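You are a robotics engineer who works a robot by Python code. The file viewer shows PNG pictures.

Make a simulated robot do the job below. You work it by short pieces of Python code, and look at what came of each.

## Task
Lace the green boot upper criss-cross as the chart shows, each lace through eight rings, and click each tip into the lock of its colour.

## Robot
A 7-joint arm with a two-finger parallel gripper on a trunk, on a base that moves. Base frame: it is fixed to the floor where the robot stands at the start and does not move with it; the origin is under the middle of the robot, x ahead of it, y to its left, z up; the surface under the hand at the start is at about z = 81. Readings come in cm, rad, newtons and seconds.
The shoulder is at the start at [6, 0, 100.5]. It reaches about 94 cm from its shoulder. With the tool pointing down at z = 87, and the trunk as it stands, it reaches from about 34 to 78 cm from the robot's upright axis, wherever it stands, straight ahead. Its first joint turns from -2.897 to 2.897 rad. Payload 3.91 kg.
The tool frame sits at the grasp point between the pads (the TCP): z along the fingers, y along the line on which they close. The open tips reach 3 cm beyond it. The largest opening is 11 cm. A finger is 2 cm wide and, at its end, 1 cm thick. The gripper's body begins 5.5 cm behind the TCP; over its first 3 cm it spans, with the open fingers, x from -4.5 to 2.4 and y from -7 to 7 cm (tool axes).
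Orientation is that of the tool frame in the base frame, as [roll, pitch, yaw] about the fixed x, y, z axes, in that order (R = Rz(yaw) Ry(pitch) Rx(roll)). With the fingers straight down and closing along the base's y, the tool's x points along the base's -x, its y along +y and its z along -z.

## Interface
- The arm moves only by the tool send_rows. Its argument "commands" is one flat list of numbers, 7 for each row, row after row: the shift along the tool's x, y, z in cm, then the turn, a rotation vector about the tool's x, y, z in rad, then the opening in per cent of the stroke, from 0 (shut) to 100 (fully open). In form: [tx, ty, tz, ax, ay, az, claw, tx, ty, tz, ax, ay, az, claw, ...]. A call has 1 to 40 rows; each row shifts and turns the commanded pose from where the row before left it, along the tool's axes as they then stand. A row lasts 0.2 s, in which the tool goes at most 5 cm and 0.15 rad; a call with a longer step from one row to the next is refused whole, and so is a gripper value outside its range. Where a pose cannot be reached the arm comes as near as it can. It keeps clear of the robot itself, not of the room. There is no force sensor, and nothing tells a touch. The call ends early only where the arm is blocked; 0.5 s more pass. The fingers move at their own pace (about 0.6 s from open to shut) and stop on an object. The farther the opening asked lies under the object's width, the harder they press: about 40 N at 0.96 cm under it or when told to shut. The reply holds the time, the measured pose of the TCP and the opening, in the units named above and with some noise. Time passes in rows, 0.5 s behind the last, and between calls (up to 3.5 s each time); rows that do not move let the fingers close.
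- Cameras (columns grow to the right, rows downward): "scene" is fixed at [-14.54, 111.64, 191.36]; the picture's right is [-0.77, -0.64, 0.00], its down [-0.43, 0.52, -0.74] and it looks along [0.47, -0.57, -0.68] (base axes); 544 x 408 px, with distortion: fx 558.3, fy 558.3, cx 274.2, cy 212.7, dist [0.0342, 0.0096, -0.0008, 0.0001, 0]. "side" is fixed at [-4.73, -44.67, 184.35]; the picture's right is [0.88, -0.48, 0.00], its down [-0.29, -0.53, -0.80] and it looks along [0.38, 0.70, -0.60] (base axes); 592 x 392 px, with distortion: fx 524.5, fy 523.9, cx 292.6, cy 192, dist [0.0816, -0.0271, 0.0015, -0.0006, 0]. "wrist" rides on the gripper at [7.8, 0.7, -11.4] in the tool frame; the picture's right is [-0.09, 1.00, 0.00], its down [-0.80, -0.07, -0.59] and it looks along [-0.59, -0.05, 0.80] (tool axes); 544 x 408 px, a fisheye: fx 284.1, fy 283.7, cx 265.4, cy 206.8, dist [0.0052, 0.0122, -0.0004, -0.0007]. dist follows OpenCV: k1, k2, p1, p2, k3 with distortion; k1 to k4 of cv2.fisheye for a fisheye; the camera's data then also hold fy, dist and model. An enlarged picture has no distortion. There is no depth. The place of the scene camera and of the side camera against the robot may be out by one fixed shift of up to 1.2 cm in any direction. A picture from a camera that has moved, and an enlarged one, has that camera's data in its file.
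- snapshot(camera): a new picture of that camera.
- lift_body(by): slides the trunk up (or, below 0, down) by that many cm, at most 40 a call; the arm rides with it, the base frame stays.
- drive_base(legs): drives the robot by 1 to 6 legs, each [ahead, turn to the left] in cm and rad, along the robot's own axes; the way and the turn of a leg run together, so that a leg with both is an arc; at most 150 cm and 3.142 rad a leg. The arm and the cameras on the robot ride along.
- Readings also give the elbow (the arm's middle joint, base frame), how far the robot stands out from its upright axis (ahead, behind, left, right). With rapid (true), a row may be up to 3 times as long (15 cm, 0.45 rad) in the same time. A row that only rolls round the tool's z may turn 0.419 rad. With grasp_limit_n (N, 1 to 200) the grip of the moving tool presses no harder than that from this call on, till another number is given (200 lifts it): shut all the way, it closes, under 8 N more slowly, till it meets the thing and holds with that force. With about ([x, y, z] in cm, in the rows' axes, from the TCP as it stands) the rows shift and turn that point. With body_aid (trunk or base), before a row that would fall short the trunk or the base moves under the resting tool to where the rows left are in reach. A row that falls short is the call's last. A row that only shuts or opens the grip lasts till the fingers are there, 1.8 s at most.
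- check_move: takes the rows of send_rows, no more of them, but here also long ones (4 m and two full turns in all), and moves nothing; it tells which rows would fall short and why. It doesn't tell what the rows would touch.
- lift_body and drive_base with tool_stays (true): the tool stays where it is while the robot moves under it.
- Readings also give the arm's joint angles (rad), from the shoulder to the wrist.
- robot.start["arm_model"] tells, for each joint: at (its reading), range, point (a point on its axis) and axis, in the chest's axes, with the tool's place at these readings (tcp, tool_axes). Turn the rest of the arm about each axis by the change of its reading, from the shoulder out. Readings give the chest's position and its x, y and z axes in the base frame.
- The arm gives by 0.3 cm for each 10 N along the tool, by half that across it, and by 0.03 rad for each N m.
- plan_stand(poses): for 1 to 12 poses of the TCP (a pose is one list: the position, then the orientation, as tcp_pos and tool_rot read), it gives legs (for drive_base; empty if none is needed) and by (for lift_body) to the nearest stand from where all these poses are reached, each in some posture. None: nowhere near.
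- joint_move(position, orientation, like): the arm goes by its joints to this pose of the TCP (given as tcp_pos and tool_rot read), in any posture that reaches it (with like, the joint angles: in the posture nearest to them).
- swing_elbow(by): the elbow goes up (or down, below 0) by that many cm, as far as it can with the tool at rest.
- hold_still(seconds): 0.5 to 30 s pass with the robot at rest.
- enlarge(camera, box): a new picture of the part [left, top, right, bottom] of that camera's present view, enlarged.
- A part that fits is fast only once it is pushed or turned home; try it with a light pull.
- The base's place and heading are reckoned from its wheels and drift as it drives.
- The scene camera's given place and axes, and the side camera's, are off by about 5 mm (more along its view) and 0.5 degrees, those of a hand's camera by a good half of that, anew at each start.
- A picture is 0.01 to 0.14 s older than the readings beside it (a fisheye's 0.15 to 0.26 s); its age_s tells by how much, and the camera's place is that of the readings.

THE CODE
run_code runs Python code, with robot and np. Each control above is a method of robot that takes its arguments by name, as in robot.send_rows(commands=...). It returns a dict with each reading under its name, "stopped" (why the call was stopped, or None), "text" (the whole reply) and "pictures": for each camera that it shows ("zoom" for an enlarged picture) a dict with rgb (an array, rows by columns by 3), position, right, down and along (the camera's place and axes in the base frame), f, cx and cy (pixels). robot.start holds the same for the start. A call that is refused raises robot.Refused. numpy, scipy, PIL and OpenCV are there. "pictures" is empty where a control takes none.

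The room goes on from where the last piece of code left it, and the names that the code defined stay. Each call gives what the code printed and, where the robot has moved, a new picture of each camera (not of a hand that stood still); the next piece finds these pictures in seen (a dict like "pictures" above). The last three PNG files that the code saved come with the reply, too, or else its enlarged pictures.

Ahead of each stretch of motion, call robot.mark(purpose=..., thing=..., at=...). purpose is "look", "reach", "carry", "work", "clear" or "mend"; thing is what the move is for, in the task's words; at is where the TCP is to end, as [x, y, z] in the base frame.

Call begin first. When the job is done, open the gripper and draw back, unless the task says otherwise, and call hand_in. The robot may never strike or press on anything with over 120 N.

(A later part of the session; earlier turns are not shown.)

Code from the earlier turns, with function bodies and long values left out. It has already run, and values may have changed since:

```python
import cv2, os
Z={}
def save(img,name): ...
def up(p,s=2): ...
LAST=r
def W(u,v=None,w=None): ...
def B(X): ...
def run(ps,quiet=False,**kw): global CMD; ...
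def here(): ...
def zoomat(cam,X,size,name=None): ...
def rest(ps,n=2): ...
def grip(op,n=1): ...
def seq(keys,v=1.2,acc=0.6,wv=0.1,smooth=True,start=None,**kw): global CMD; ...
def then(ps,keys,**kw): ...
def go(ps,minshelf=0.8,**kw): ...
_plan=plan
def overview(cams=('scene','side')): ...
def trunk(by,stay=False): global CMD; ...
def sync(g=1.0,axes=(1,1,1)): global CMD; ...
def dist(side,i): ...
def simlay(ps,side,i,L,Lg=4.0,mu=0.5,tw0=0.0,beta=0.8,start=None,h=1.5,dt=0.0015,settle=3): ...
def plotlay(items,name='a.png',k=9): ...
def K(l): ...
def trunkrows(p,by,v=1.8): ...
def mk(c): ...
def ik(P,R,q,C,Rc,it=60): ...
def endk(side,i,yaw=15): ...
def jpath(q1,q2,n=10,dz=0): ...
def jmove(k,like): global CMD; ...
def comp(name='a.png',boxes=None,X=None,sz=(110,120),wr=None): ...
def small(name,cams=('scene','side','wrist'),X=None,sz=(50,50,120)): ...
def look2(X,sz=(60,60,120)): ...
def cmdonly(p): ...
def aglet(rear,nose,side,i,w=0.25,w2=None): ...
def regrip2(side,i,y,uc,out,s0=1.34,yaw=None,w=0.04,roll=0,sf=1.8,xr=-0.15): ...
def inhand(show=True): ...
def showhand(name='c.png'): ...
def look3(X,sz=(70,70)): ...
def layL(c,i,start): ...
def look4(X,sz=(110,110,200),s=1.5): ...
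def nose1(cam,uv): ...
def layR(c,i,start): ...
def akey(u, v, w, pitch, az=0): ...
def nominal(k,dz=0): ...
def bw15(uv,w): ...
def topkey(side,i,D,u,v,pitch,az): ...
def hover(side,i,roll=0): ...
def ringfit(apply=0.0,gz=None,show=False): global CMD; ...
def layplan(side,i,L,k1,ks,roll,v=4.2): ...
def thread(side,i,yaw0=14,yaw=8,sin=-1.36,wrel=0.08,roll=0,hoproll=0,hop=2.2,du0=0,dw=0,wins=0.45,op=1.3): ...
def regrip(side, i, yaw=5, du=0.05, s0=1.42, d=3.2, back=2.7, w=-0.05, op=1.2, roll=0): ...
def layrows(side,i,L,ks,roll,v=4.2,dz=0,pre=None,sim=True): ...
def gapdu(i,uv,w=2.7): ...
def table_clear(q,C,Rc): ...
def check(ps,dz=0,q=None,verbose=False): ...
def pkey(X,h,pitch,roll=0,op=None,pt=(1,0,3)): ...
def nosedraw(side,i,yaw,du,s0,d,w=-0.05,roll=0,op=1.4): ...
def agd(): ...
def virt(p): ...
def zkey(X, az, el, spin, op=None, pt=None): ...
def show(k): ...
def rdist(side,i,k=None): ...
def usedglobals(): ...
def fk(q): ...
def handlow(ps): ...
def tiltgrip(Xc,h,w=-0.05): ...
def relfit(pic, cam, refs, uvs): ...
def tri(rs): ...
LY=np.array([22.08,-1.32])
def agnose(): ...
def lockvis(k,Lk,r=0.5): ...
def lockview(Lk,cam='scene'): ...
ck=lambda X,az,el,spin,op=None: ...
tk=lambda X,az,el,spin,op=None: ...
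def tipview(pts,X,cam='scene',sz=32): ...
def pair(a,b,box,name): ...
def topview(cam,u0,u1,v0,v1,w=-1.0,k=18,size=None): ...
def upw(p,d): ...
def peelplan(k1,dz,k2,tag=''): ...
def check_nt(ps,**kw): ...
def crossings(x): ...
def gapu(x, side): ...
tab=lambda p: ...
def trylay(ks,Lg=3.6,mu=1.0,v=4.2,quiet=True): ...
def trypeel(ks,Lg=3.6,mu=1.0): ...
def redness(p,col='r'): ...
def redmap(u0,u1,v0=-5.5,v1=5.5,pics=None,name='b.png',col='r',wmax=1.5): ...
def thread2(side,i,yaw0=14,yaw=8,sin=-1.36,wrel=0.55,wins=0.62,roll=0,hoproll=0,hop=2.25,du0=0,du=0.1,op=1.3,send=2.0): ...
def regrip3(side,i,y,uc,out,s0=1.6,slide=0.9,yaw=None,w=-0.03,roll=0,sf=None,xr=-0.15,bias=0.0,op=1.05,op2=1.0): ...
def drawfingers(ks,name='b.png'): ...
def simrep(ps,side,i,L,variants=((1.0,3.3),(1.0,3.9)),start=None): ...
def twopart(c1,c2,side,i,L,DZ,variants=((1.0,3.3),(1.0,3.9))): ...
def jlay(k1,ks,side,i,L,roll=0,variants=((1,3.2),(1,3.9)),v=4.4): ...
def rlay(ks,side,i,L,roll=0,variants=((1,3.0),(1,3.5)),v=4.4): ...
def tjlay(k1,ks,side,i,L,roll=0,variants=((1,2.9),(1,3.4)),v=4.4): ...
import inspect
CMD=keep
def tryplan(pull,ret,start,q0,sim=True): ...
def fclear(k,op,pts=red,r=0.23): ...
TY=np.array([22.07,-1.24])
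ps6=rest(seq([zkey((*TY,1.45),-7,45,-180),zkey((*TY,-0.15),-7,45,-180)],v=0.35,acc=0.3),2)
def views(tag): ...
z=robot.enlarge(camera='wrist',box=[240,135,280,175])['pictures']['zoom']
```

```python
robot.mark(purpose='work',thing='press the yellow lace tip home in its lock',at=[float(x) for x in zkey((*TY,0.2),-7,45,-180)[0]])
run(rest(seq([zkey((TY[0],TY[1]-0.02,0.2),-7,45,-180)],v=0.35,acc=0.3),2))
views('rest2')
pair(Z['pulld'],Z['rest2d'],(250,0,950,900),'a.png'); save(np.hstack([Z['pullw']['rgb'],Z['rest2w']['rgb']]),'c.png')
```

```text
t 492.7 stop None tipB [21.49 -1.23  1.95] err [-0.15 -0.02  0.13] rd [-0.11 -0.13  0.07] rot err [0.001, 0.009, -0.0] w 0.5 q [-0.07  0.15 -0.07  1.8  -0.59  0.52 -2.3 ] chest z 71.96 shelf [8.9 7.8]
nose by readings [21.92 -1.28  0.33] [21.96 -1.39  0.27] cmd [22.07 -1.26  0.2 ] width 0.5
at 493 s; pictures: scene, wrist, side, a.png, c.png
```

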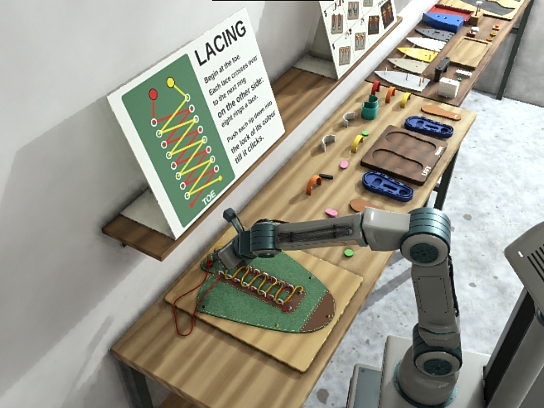

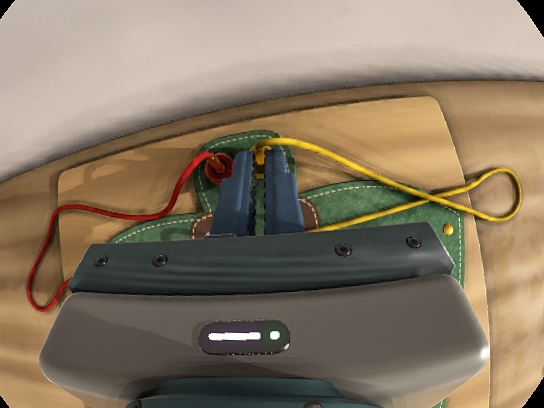

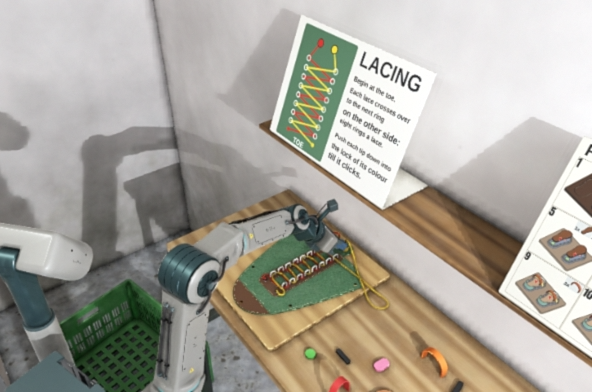

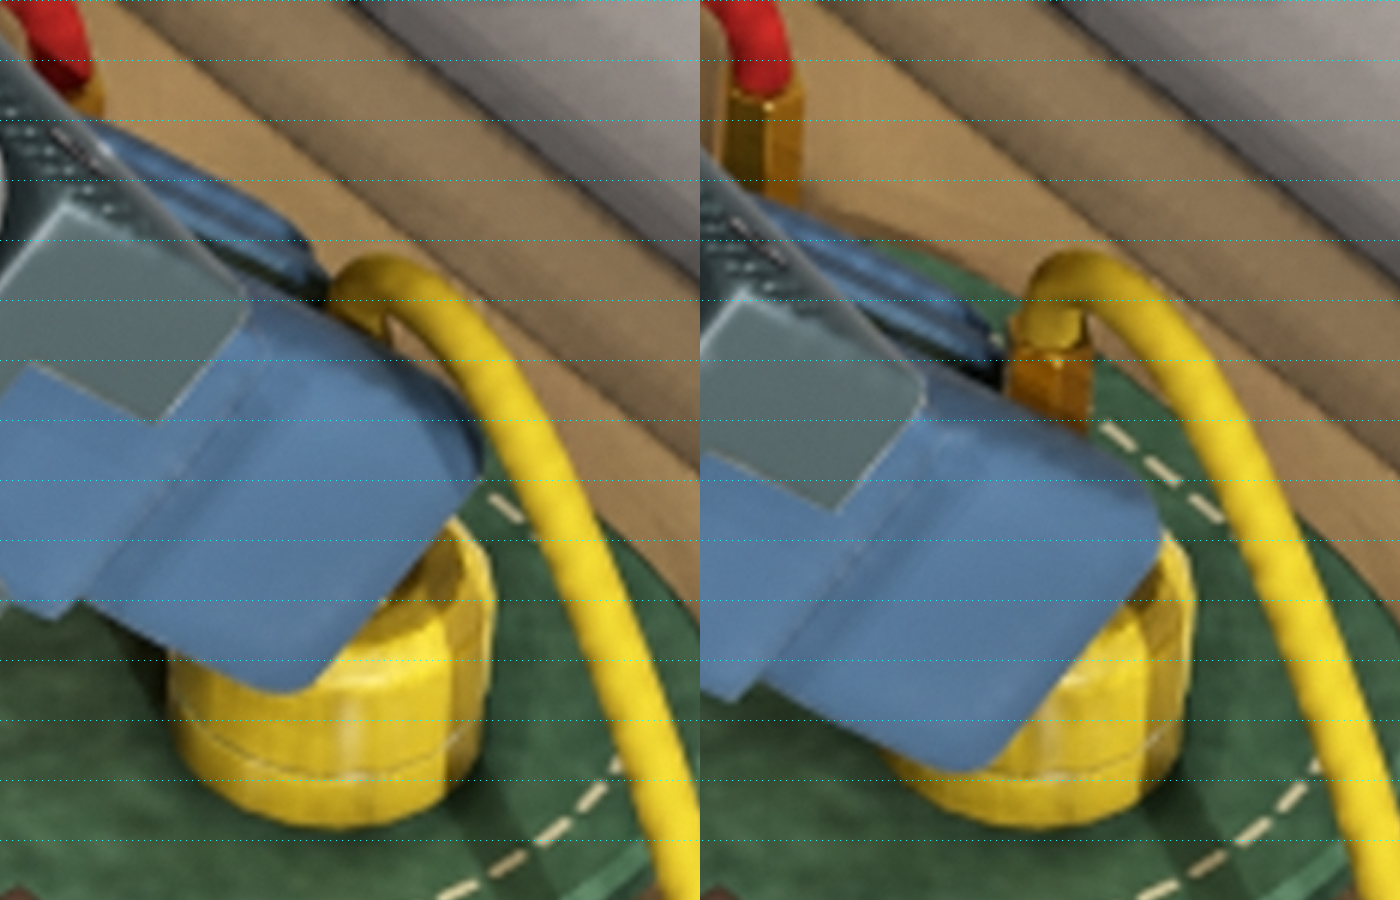

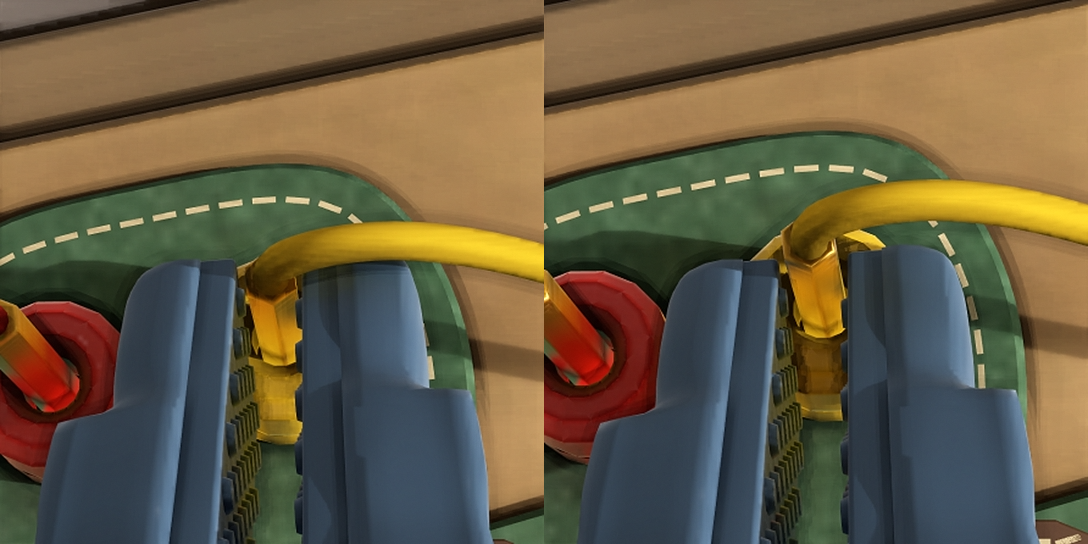

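```python
robot.mark(purpose='work',thing='light pull on the yellow lace tip in its lock',at=[float(x) for x in zkey((*TY,0.65),-7,45,-180)[0]])
run(grip(0,2),grasp_limit_n=8)
views('rest3')
if LAST['width']<0.485:
    run(rest(seq([zkey((TY[0],TY[1]-0.02,0.65),-7,45,-180)],v=0.25,acc=0.25),1))
    views('pull3')
    pair(Z['rest3d'],Z['pull3d'],(250,0,950,900),'a.png'); pair(Z['rest3s'],Z['pull3s'],(300,300,1000,1100),'b.png'); save(np.hstack([Z['rest3w']['rgb'],Z['pull3w']['rgb']]),'c.png')
```

```text
t 493.2 stop None tipB [21.58 -1.32  1.87] err [-0.04 -0.11  0.06] rd [-0.13 -0.16  0.04] rot err [-0.001, 0.003, -0.004] w 0.46 q [-0.06  0.15 -0.07  1.8  -0.59  0.53 -2.31] chest z 71.96 shelf [8.9 7.8]
nose by readings [22.03 -1.37  0.26] [21.94 -1.42  0.24] cmd [22.07 -1.26  0.2 ] width 0.46
t 494.1 stop None tipB [21.48 -1.21  2.05] err [-0.14 -0.01 -0.2 ] rd [-0.03  0.01 -0.19] rot err [0.001, -0.0, 0.002] w 0.46 q [-0.06  0.15 -0.06  1.79 -0.57  0.54 -2.33] chest z 71.95 shelf [8.6 7.7]
nose by readings [21.93 -1.27  0.45] [22.04 -1.25  0.46] cmd [22.07 -1.26  0.65] width 0.46
at 494 s; pictures: scene, wrist, side, a.png, b.png, c.png
```

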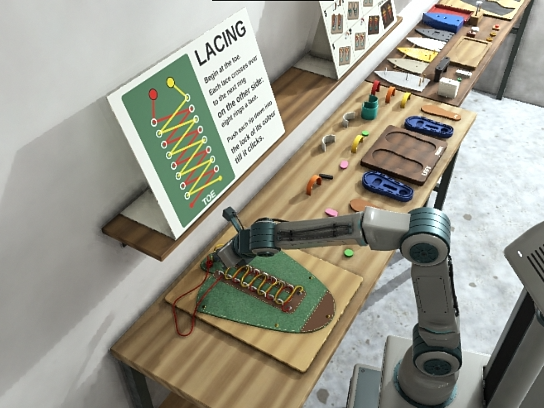

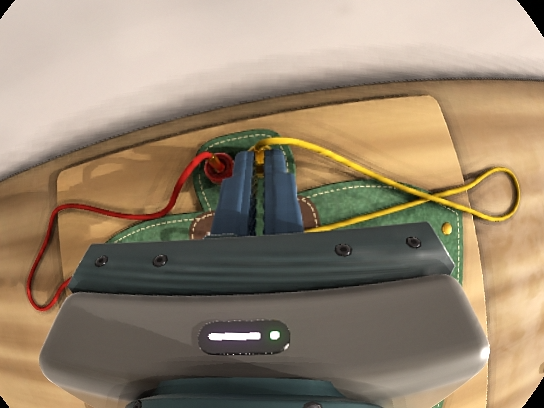

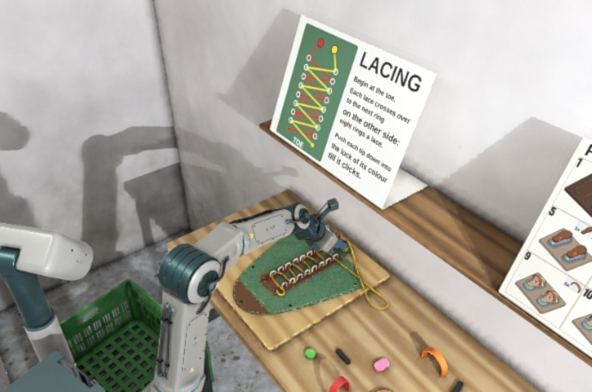

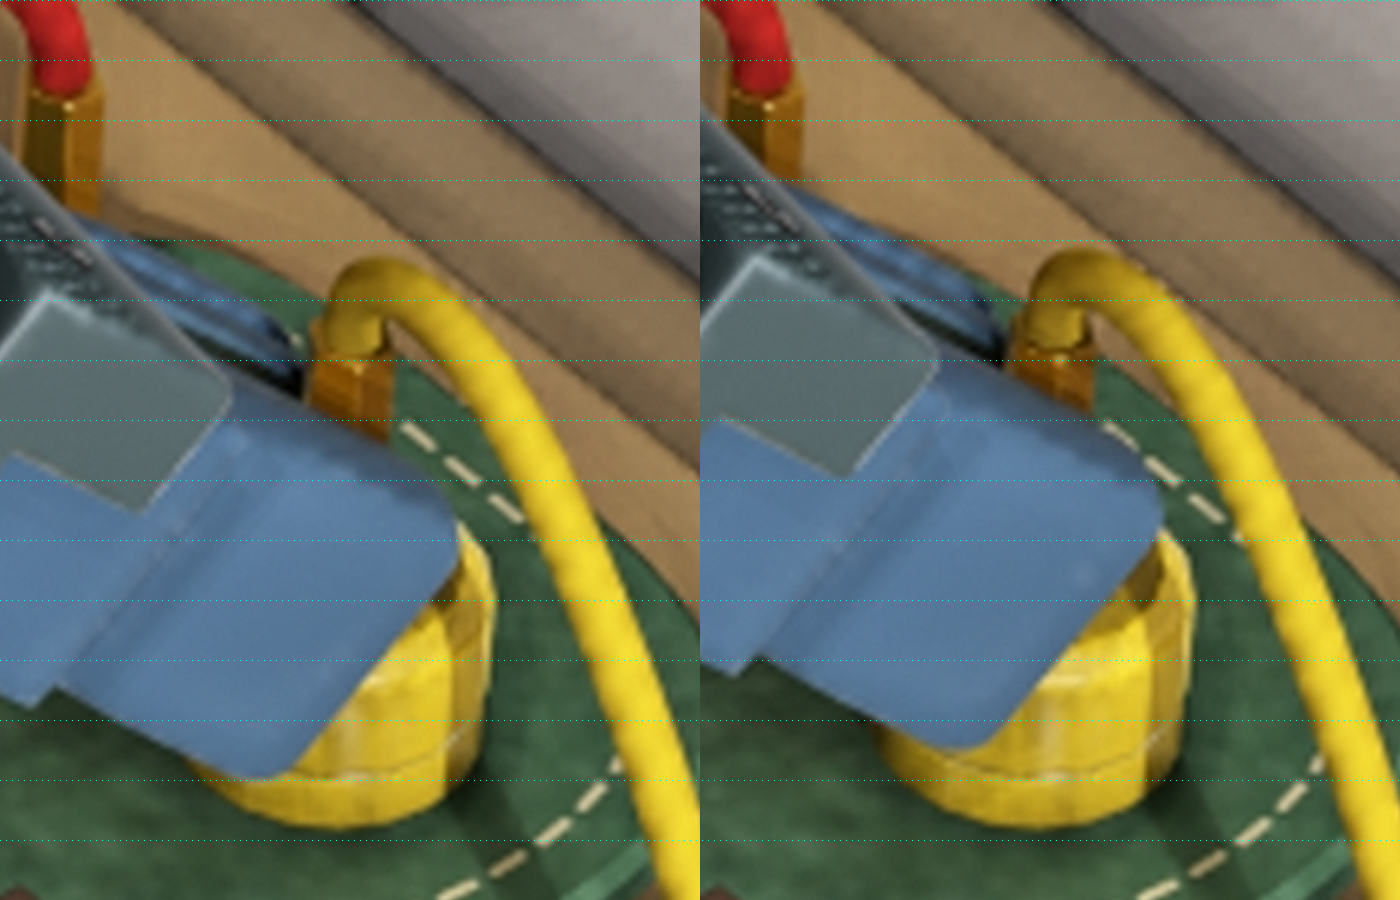

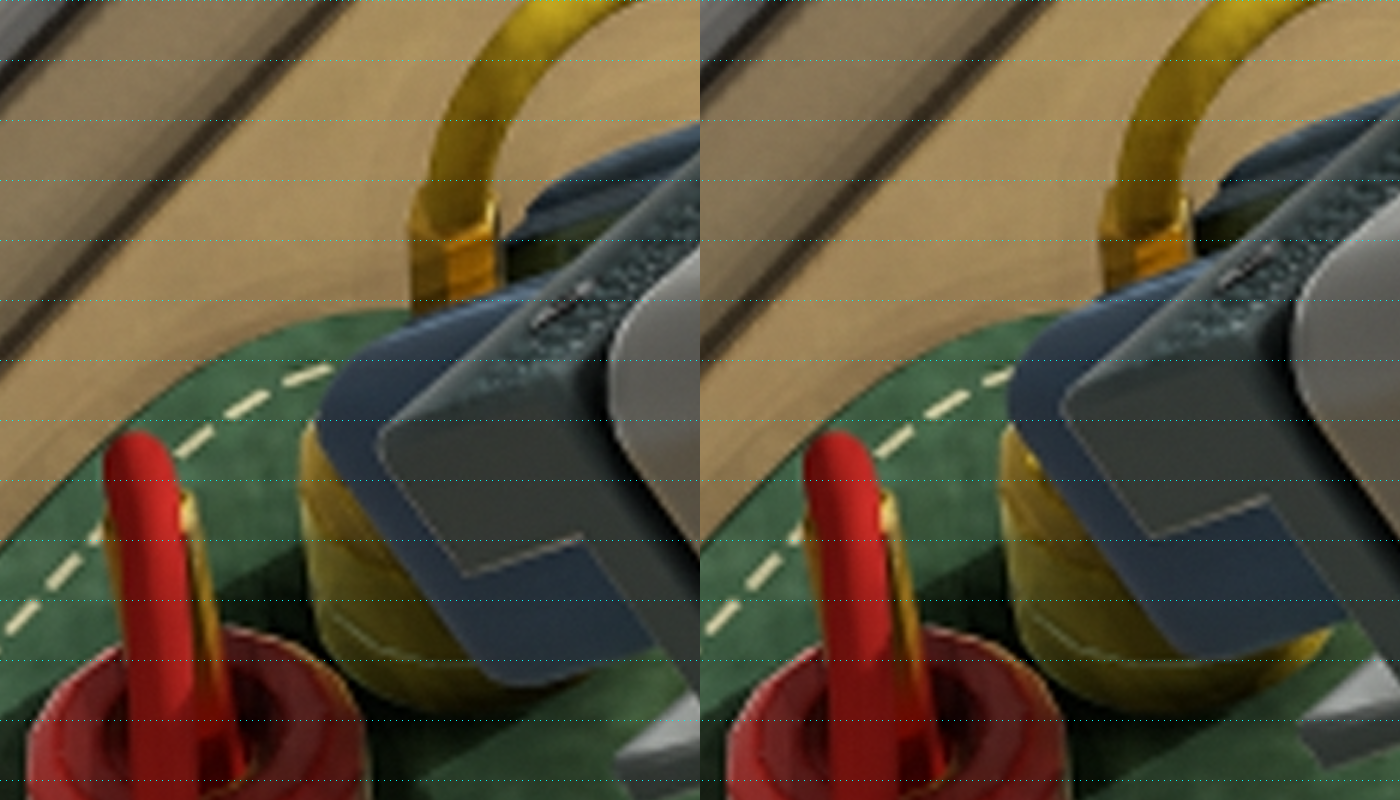

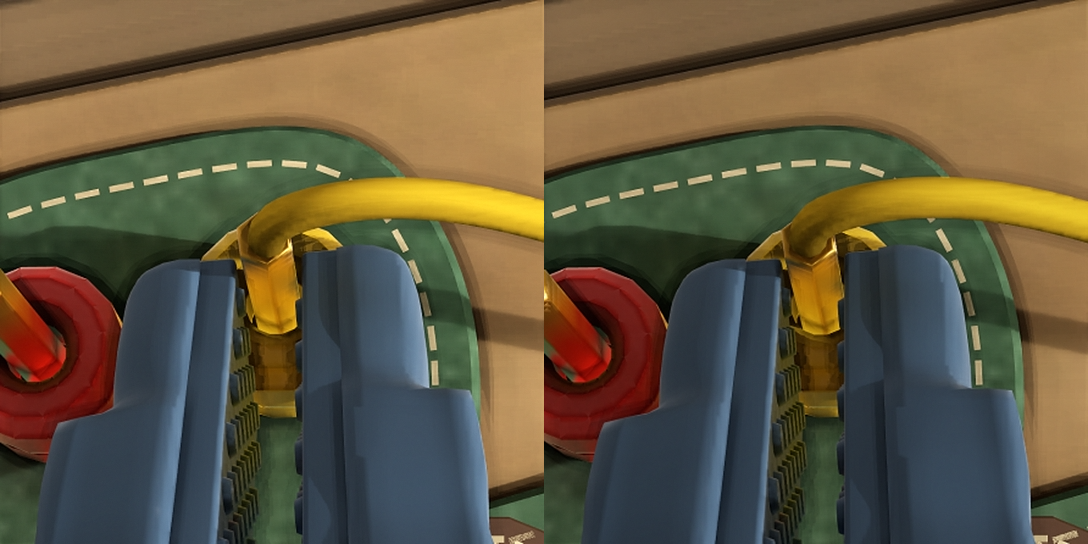

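```python
P,R,_=CMD
back=lambda d,op=None,dw=0:(P-d*R[:,2]+np.array([0,0,dw]),R,op)
ps7=grip(0.95,2)
ps7=then(ps7,[back(2.5),back(7),tk((10,-1,13),-7,47,-180,11.0),tk((1,-1,22),-7,55,-180,11.0)],v=3.0,acc=0.5,v0=0.2) if 'v0' in inspect.signature(_plan).parameters else then(ps7,[back(2.5),back(7),tk((10,-1,13),-7,47,-180,11.0),tk((1,-1,22),-7,55,-180,11.0)],v=3.0,acc=0.5)
res,q=check(ps7); print(res[:,1].round(1).tolist()); print([(B(p+3*r[:,2]).round(1).tolist(),o) for p,r,o in ps7]); print([round(float(fclear(k,k[2])),2) for k in ps7])
```

```text
rows 17 ikerr 0.00 shelf 2.6 wall 7.7 dq 0.10 lim 0.46 q6min 0.54 q end [-0.16 -0.25  0.02  1.55 -0.34  1.33 -2.54]
[8.5, 8.5, 8.2, 7.6, 6.6, 5.3, 3.6, 2.6, 2.8, 3.5, 5.2, 7.3, 9.0, 10.5, 11.5, 12.2, 12.6]
[([21.6, -1.2, 2.2], 0.95), ([21.6, -1.2, 2.2], 0.95), ([21.3, -1.2, 2.6], 0.95), ([20.7, -1.1, 3.2], 0.95), ([19.7, -1.0, 4.2], 0.95), ([18.4, -0.8, 5.5], 0.95), ([16.8, -0.6, 7.1], 0.95), ([14.7, -0.7, 9.0], 11.0), ([12.5, -0.9, 10.8], 11.0), ([10.3, -1.0, 12.7], 11.0), ([8.2, -1.0, 14.7], 11.0), ([6.1, -1.0, 16.7], 11.0), ([4.4, -1.0, 18.4], 11.0), ([3.1, -1.0, 19.8], 11.0), ([2.0, -1.0, 20.9], 11.0), ([1.4, -1.0, 21.6], 11.0), ([1.0, -1.0, 22.0], 11.0)]
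[0.66, 0.66, 0.76, 0.99, 1.94, 3.51, 5.69, 8.0, 10.86, 13.74, 16.61, 19.42, 21.8, 23.72, 25.17, 26.16, 26.68]
at 494 s; pictures: none, as the robot has not moved
```

```python
ps7=grip(0.95,2)
ps7=then(ps7,[back(2.5),tk((15.5,-0.7,6.6),-7,45,-180),tk((8,-1,11.5),-7,46,-180,11.0),tk((-2,-1,22),-7,52,-180,11.0)],v=3.0,acc=0.5)
res,q=check(ps7); print(res[:,1].round(1).tolist(),handlow(ps7))
robot.mark(purpose='clear',thing='yellow lace tip, locked',at=[float(x) for x in ps7[-1][0]])
go(rest(ps7,1),minshelf=2.5,grasp_limit_n=200)
a=zoomat('scene',W(11,0,1),120); b=zoomat('side',W(11,0,1),120)
save(up(a),'a.png'); save(up(b),'b.png')
c=zoomat('wrist',W(11,0,1),200); save(up(c),'c.png')
```

```text
rows 17 ikerr 0.00 shelf 4.2 wall 7.7 dq 0.09 lim 0.53 q6min 0.54 q end [-0.19 -0.34  0.05  1.65 -0.39  1.3  -2.48]
[8.5, 8.5, 7.9, 7.0, 5.9, 4.8, 4.2, 5.0, 5.5, 6.9, 8.7, 10.9, 12.8, 14.3, 15.4, 16.1, 16.5] (array([ 5.1,  5.1,  5.7,  6.6,  7.6,  8.7, 10.2, 11.7, 13.4, 15.4, 17.5, 19.7, 21.7, 23.3, 24.6, 25.5, 25.9]), array([ 1.5,  1.5,  2.2,  3.1,  4.1,  5.2,  6.6,  8.1,  9.8, 11.6, 13.6, 15.6, 17.4, 18.9, 20.1, 20.9, 21.4]))
rows 18 ikerr 0.00 shelf 4.2 wall 7.7 dq 0.09 lim 0.53 q6min 0.54 q end [-0.19 -0.34  0.05  1.65 -0.39  1.3  -2.48]
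t 498.1 stop None tipB [-2.12 -0.96 21.98] err [-0.12  0.04 -0.03] rd [-0.24 -0.01 -0.05] rot err [-0.0, 0.004, 0.006] w 10.99 q [-0.19 -0.34  0.05  1.66 -0.39  1.3  -2.47] chest z 71.96 shelf [16.7 29.4]
at 498 s; pictures: scene, wrist, side, a.png, b.png, c.png
```

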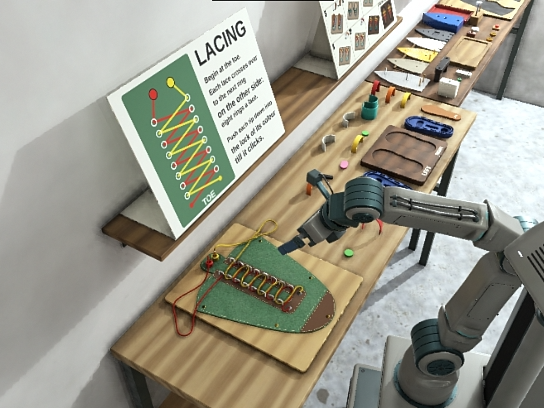

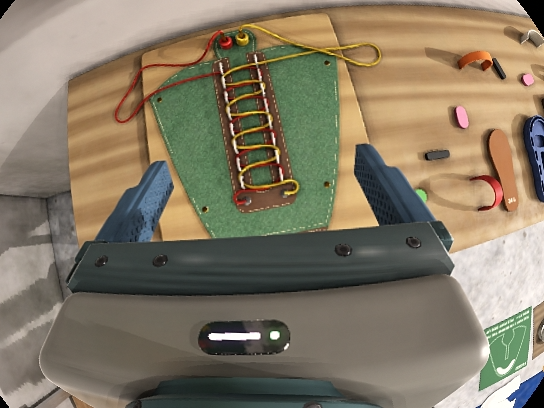

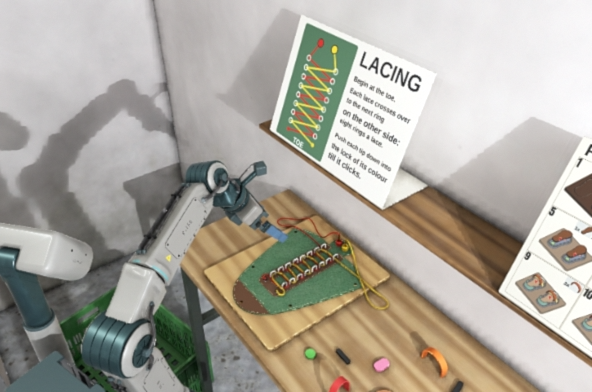

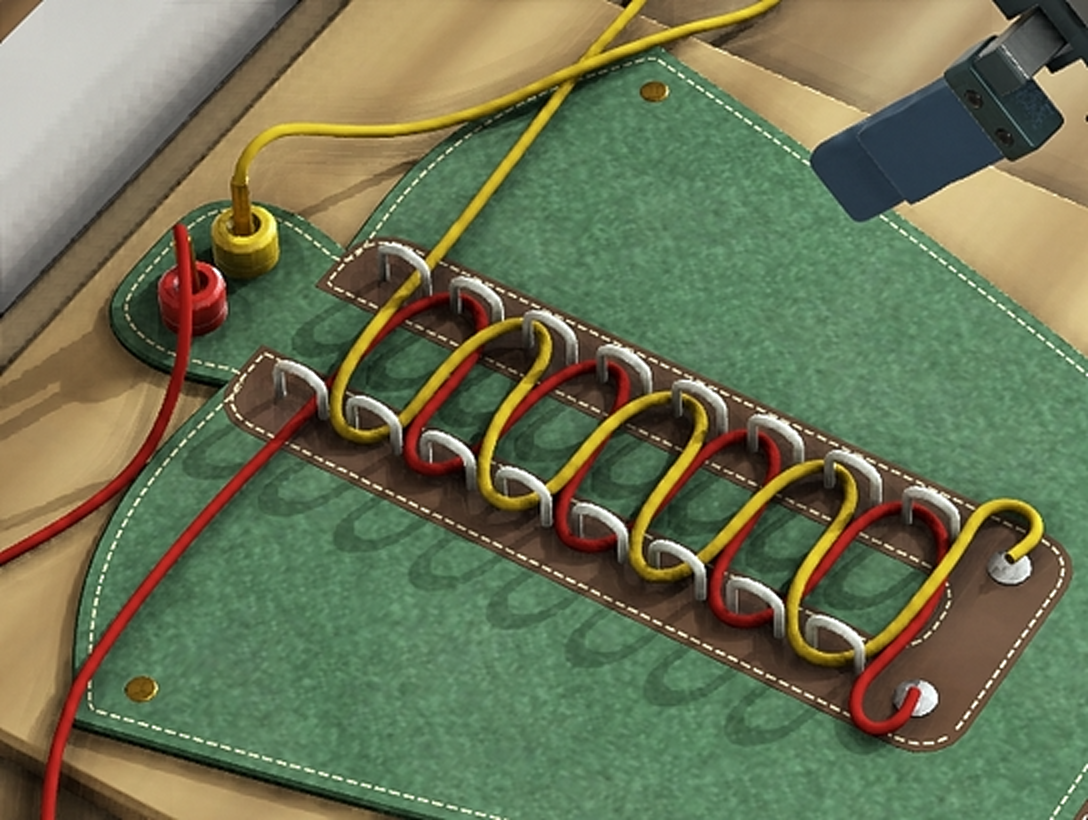

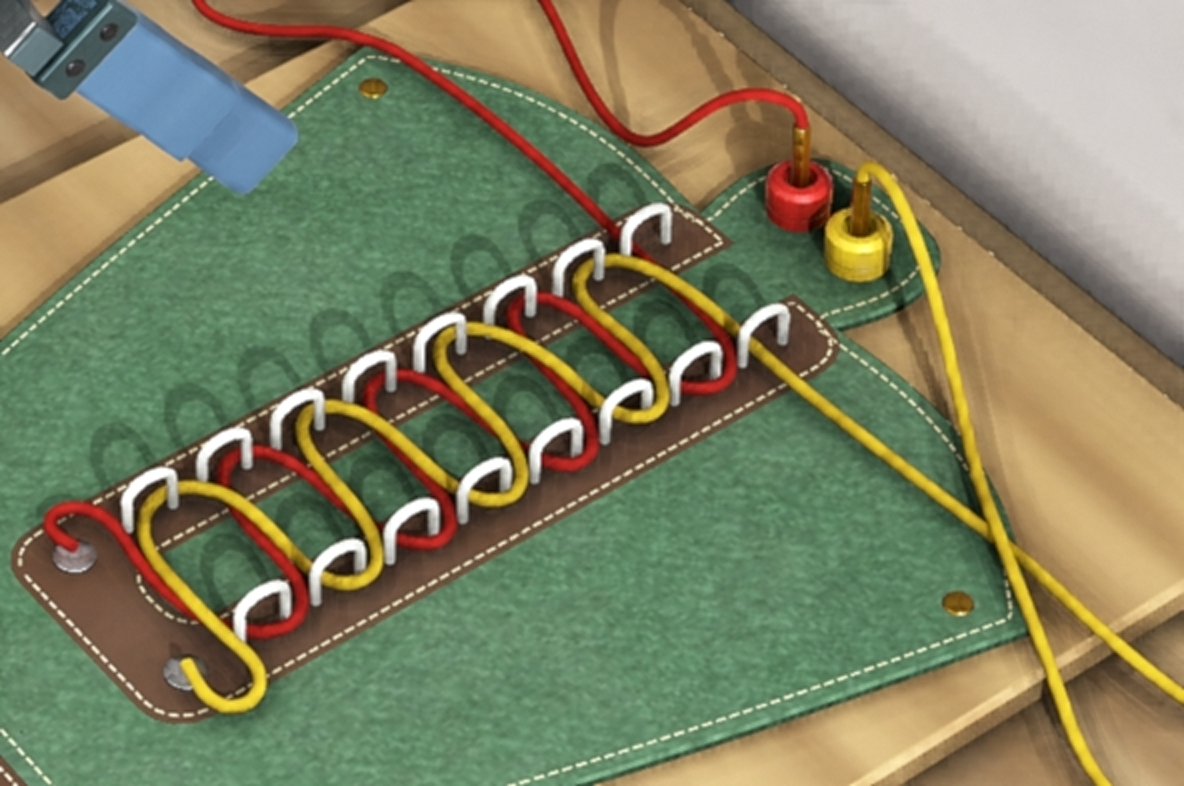

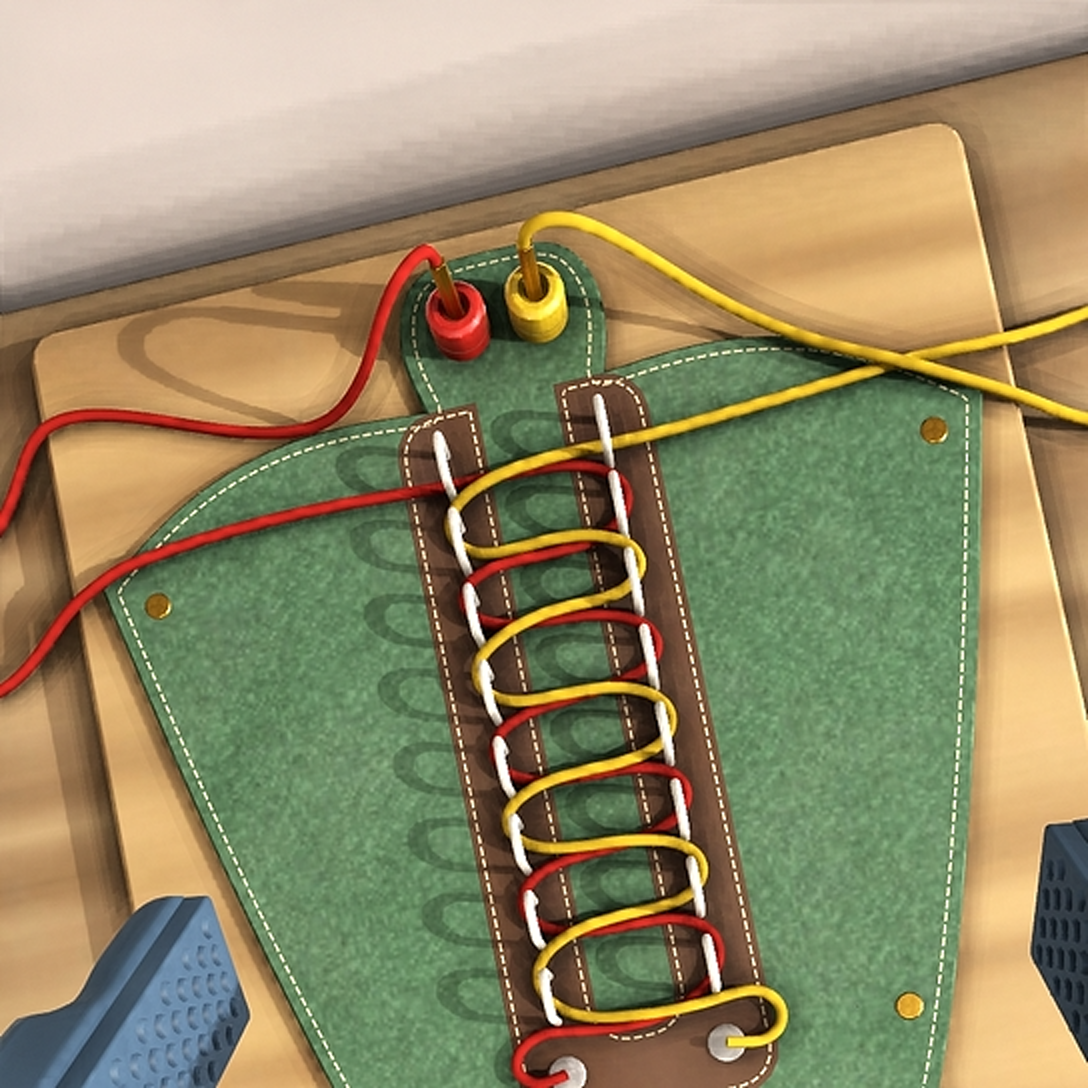

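```python
ims=[zoomat('scene',W(u,0,0.8),62)['rgb'] for u in (15.5,3)]+[zoomat('side',W(u,0,0.8),62)['rgb'] for u in (3,15.5)]
top=np.hstack([cv2.resize(i,(816,612),interpolation=cv2.INTER_CUBIC) for i in ims[:2]]); bot=np.hstack([cv2.resize(i,(816,541),interpolation=cv2.INTER_CUBIC) for i in ims[2:]])
save(top,'a.png'); save(bot,'b.png')
s0=robot.start['pictures']; n1=robot.snapshot(camera='scene')['pictures']['scene']['rgb']; n2=robot.snapshot(camera='side')['pictures']['side']['rgb']
im=np.zeros((800,1184,3),np.uint8); im[:408,:544]=s0['scene']['rgb']; im[:408,592:1136]=n1; im[408:,:592]=s0['side']['rgb']; im[408:,592:]=n2
save(im,'c.png')
```

```text
at 498 s; pictures: a.png, b.png, c.png
```

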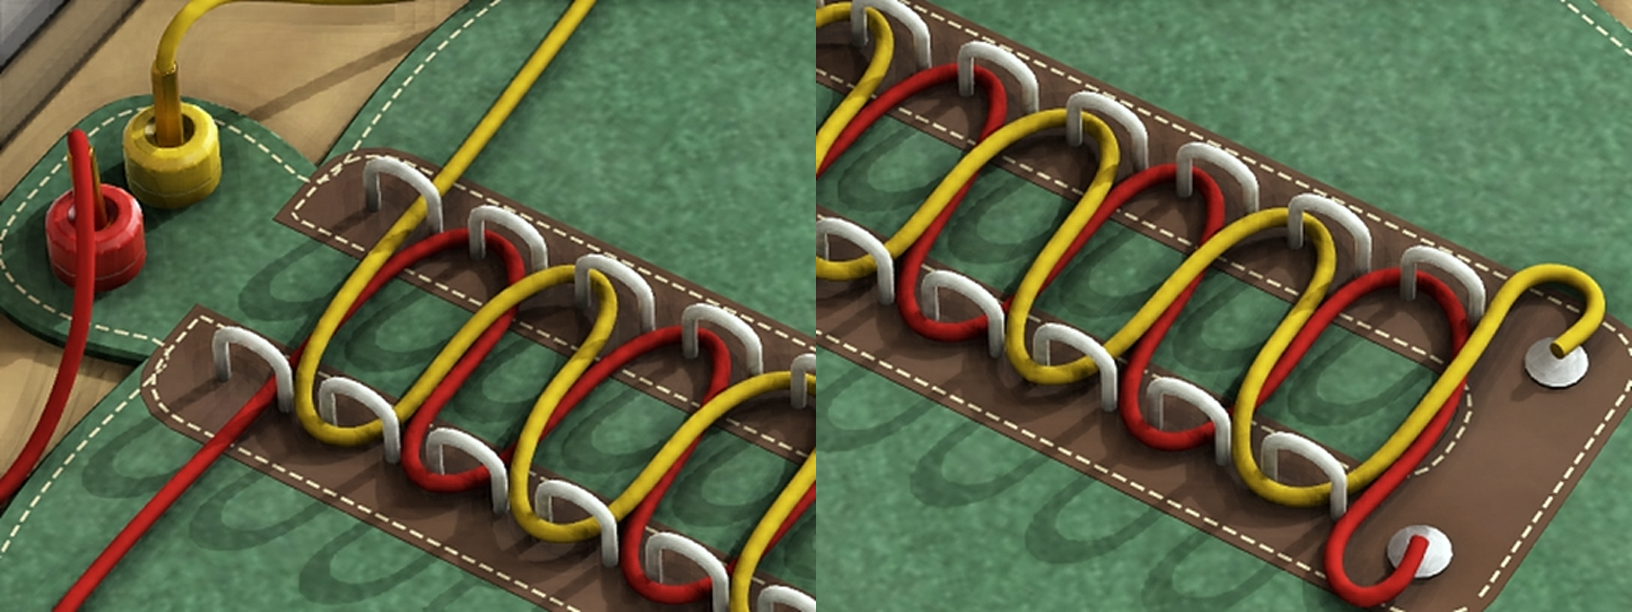

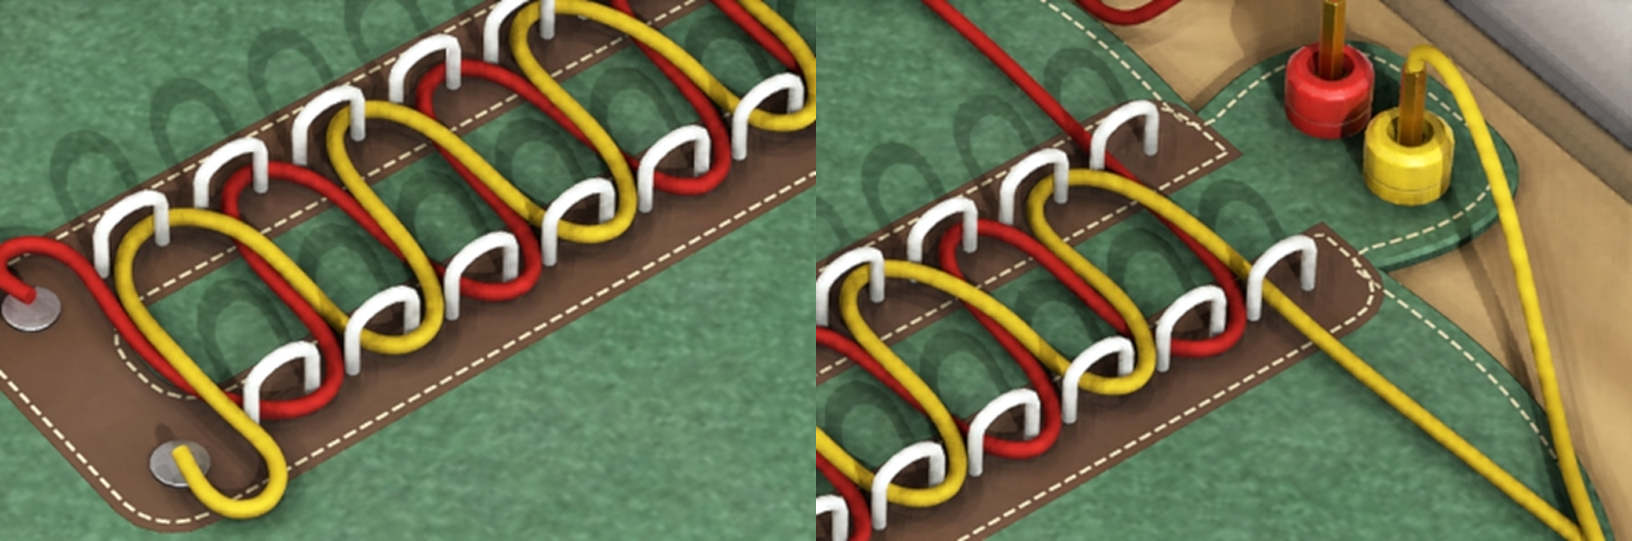

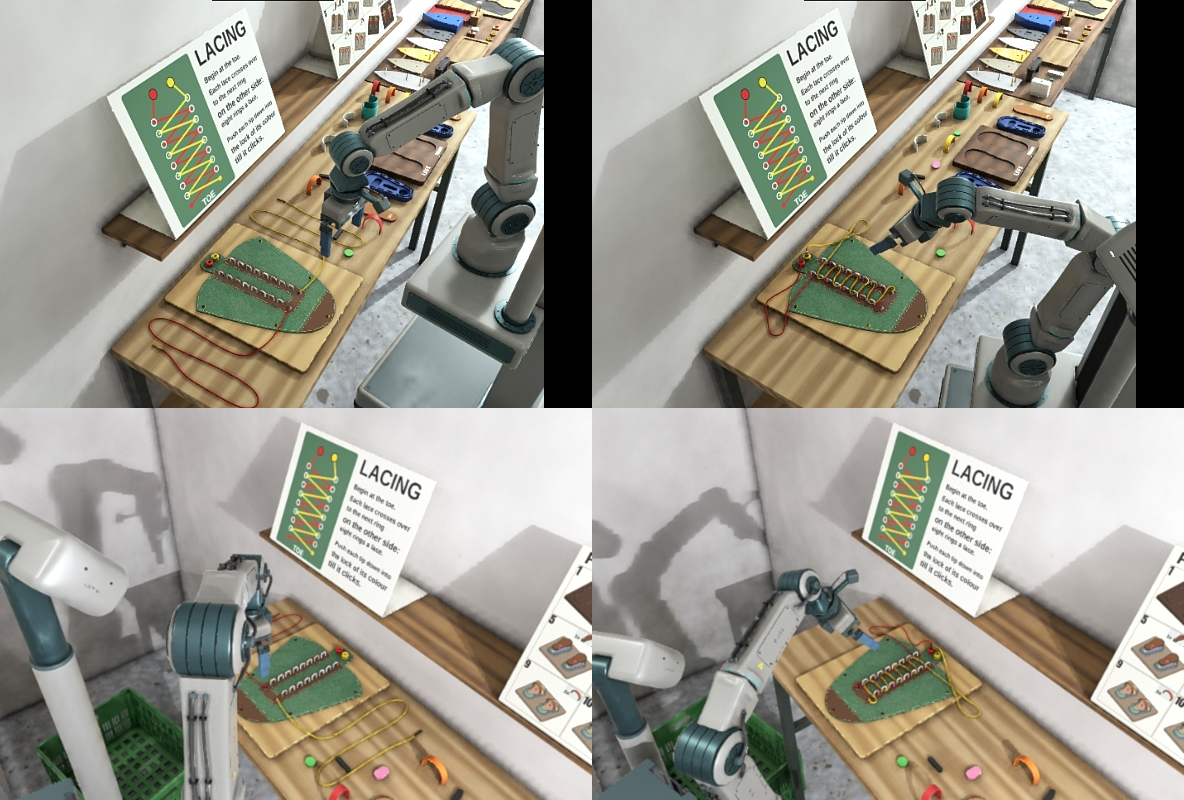

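Request:
hand_in()

```text
Handed in.
```

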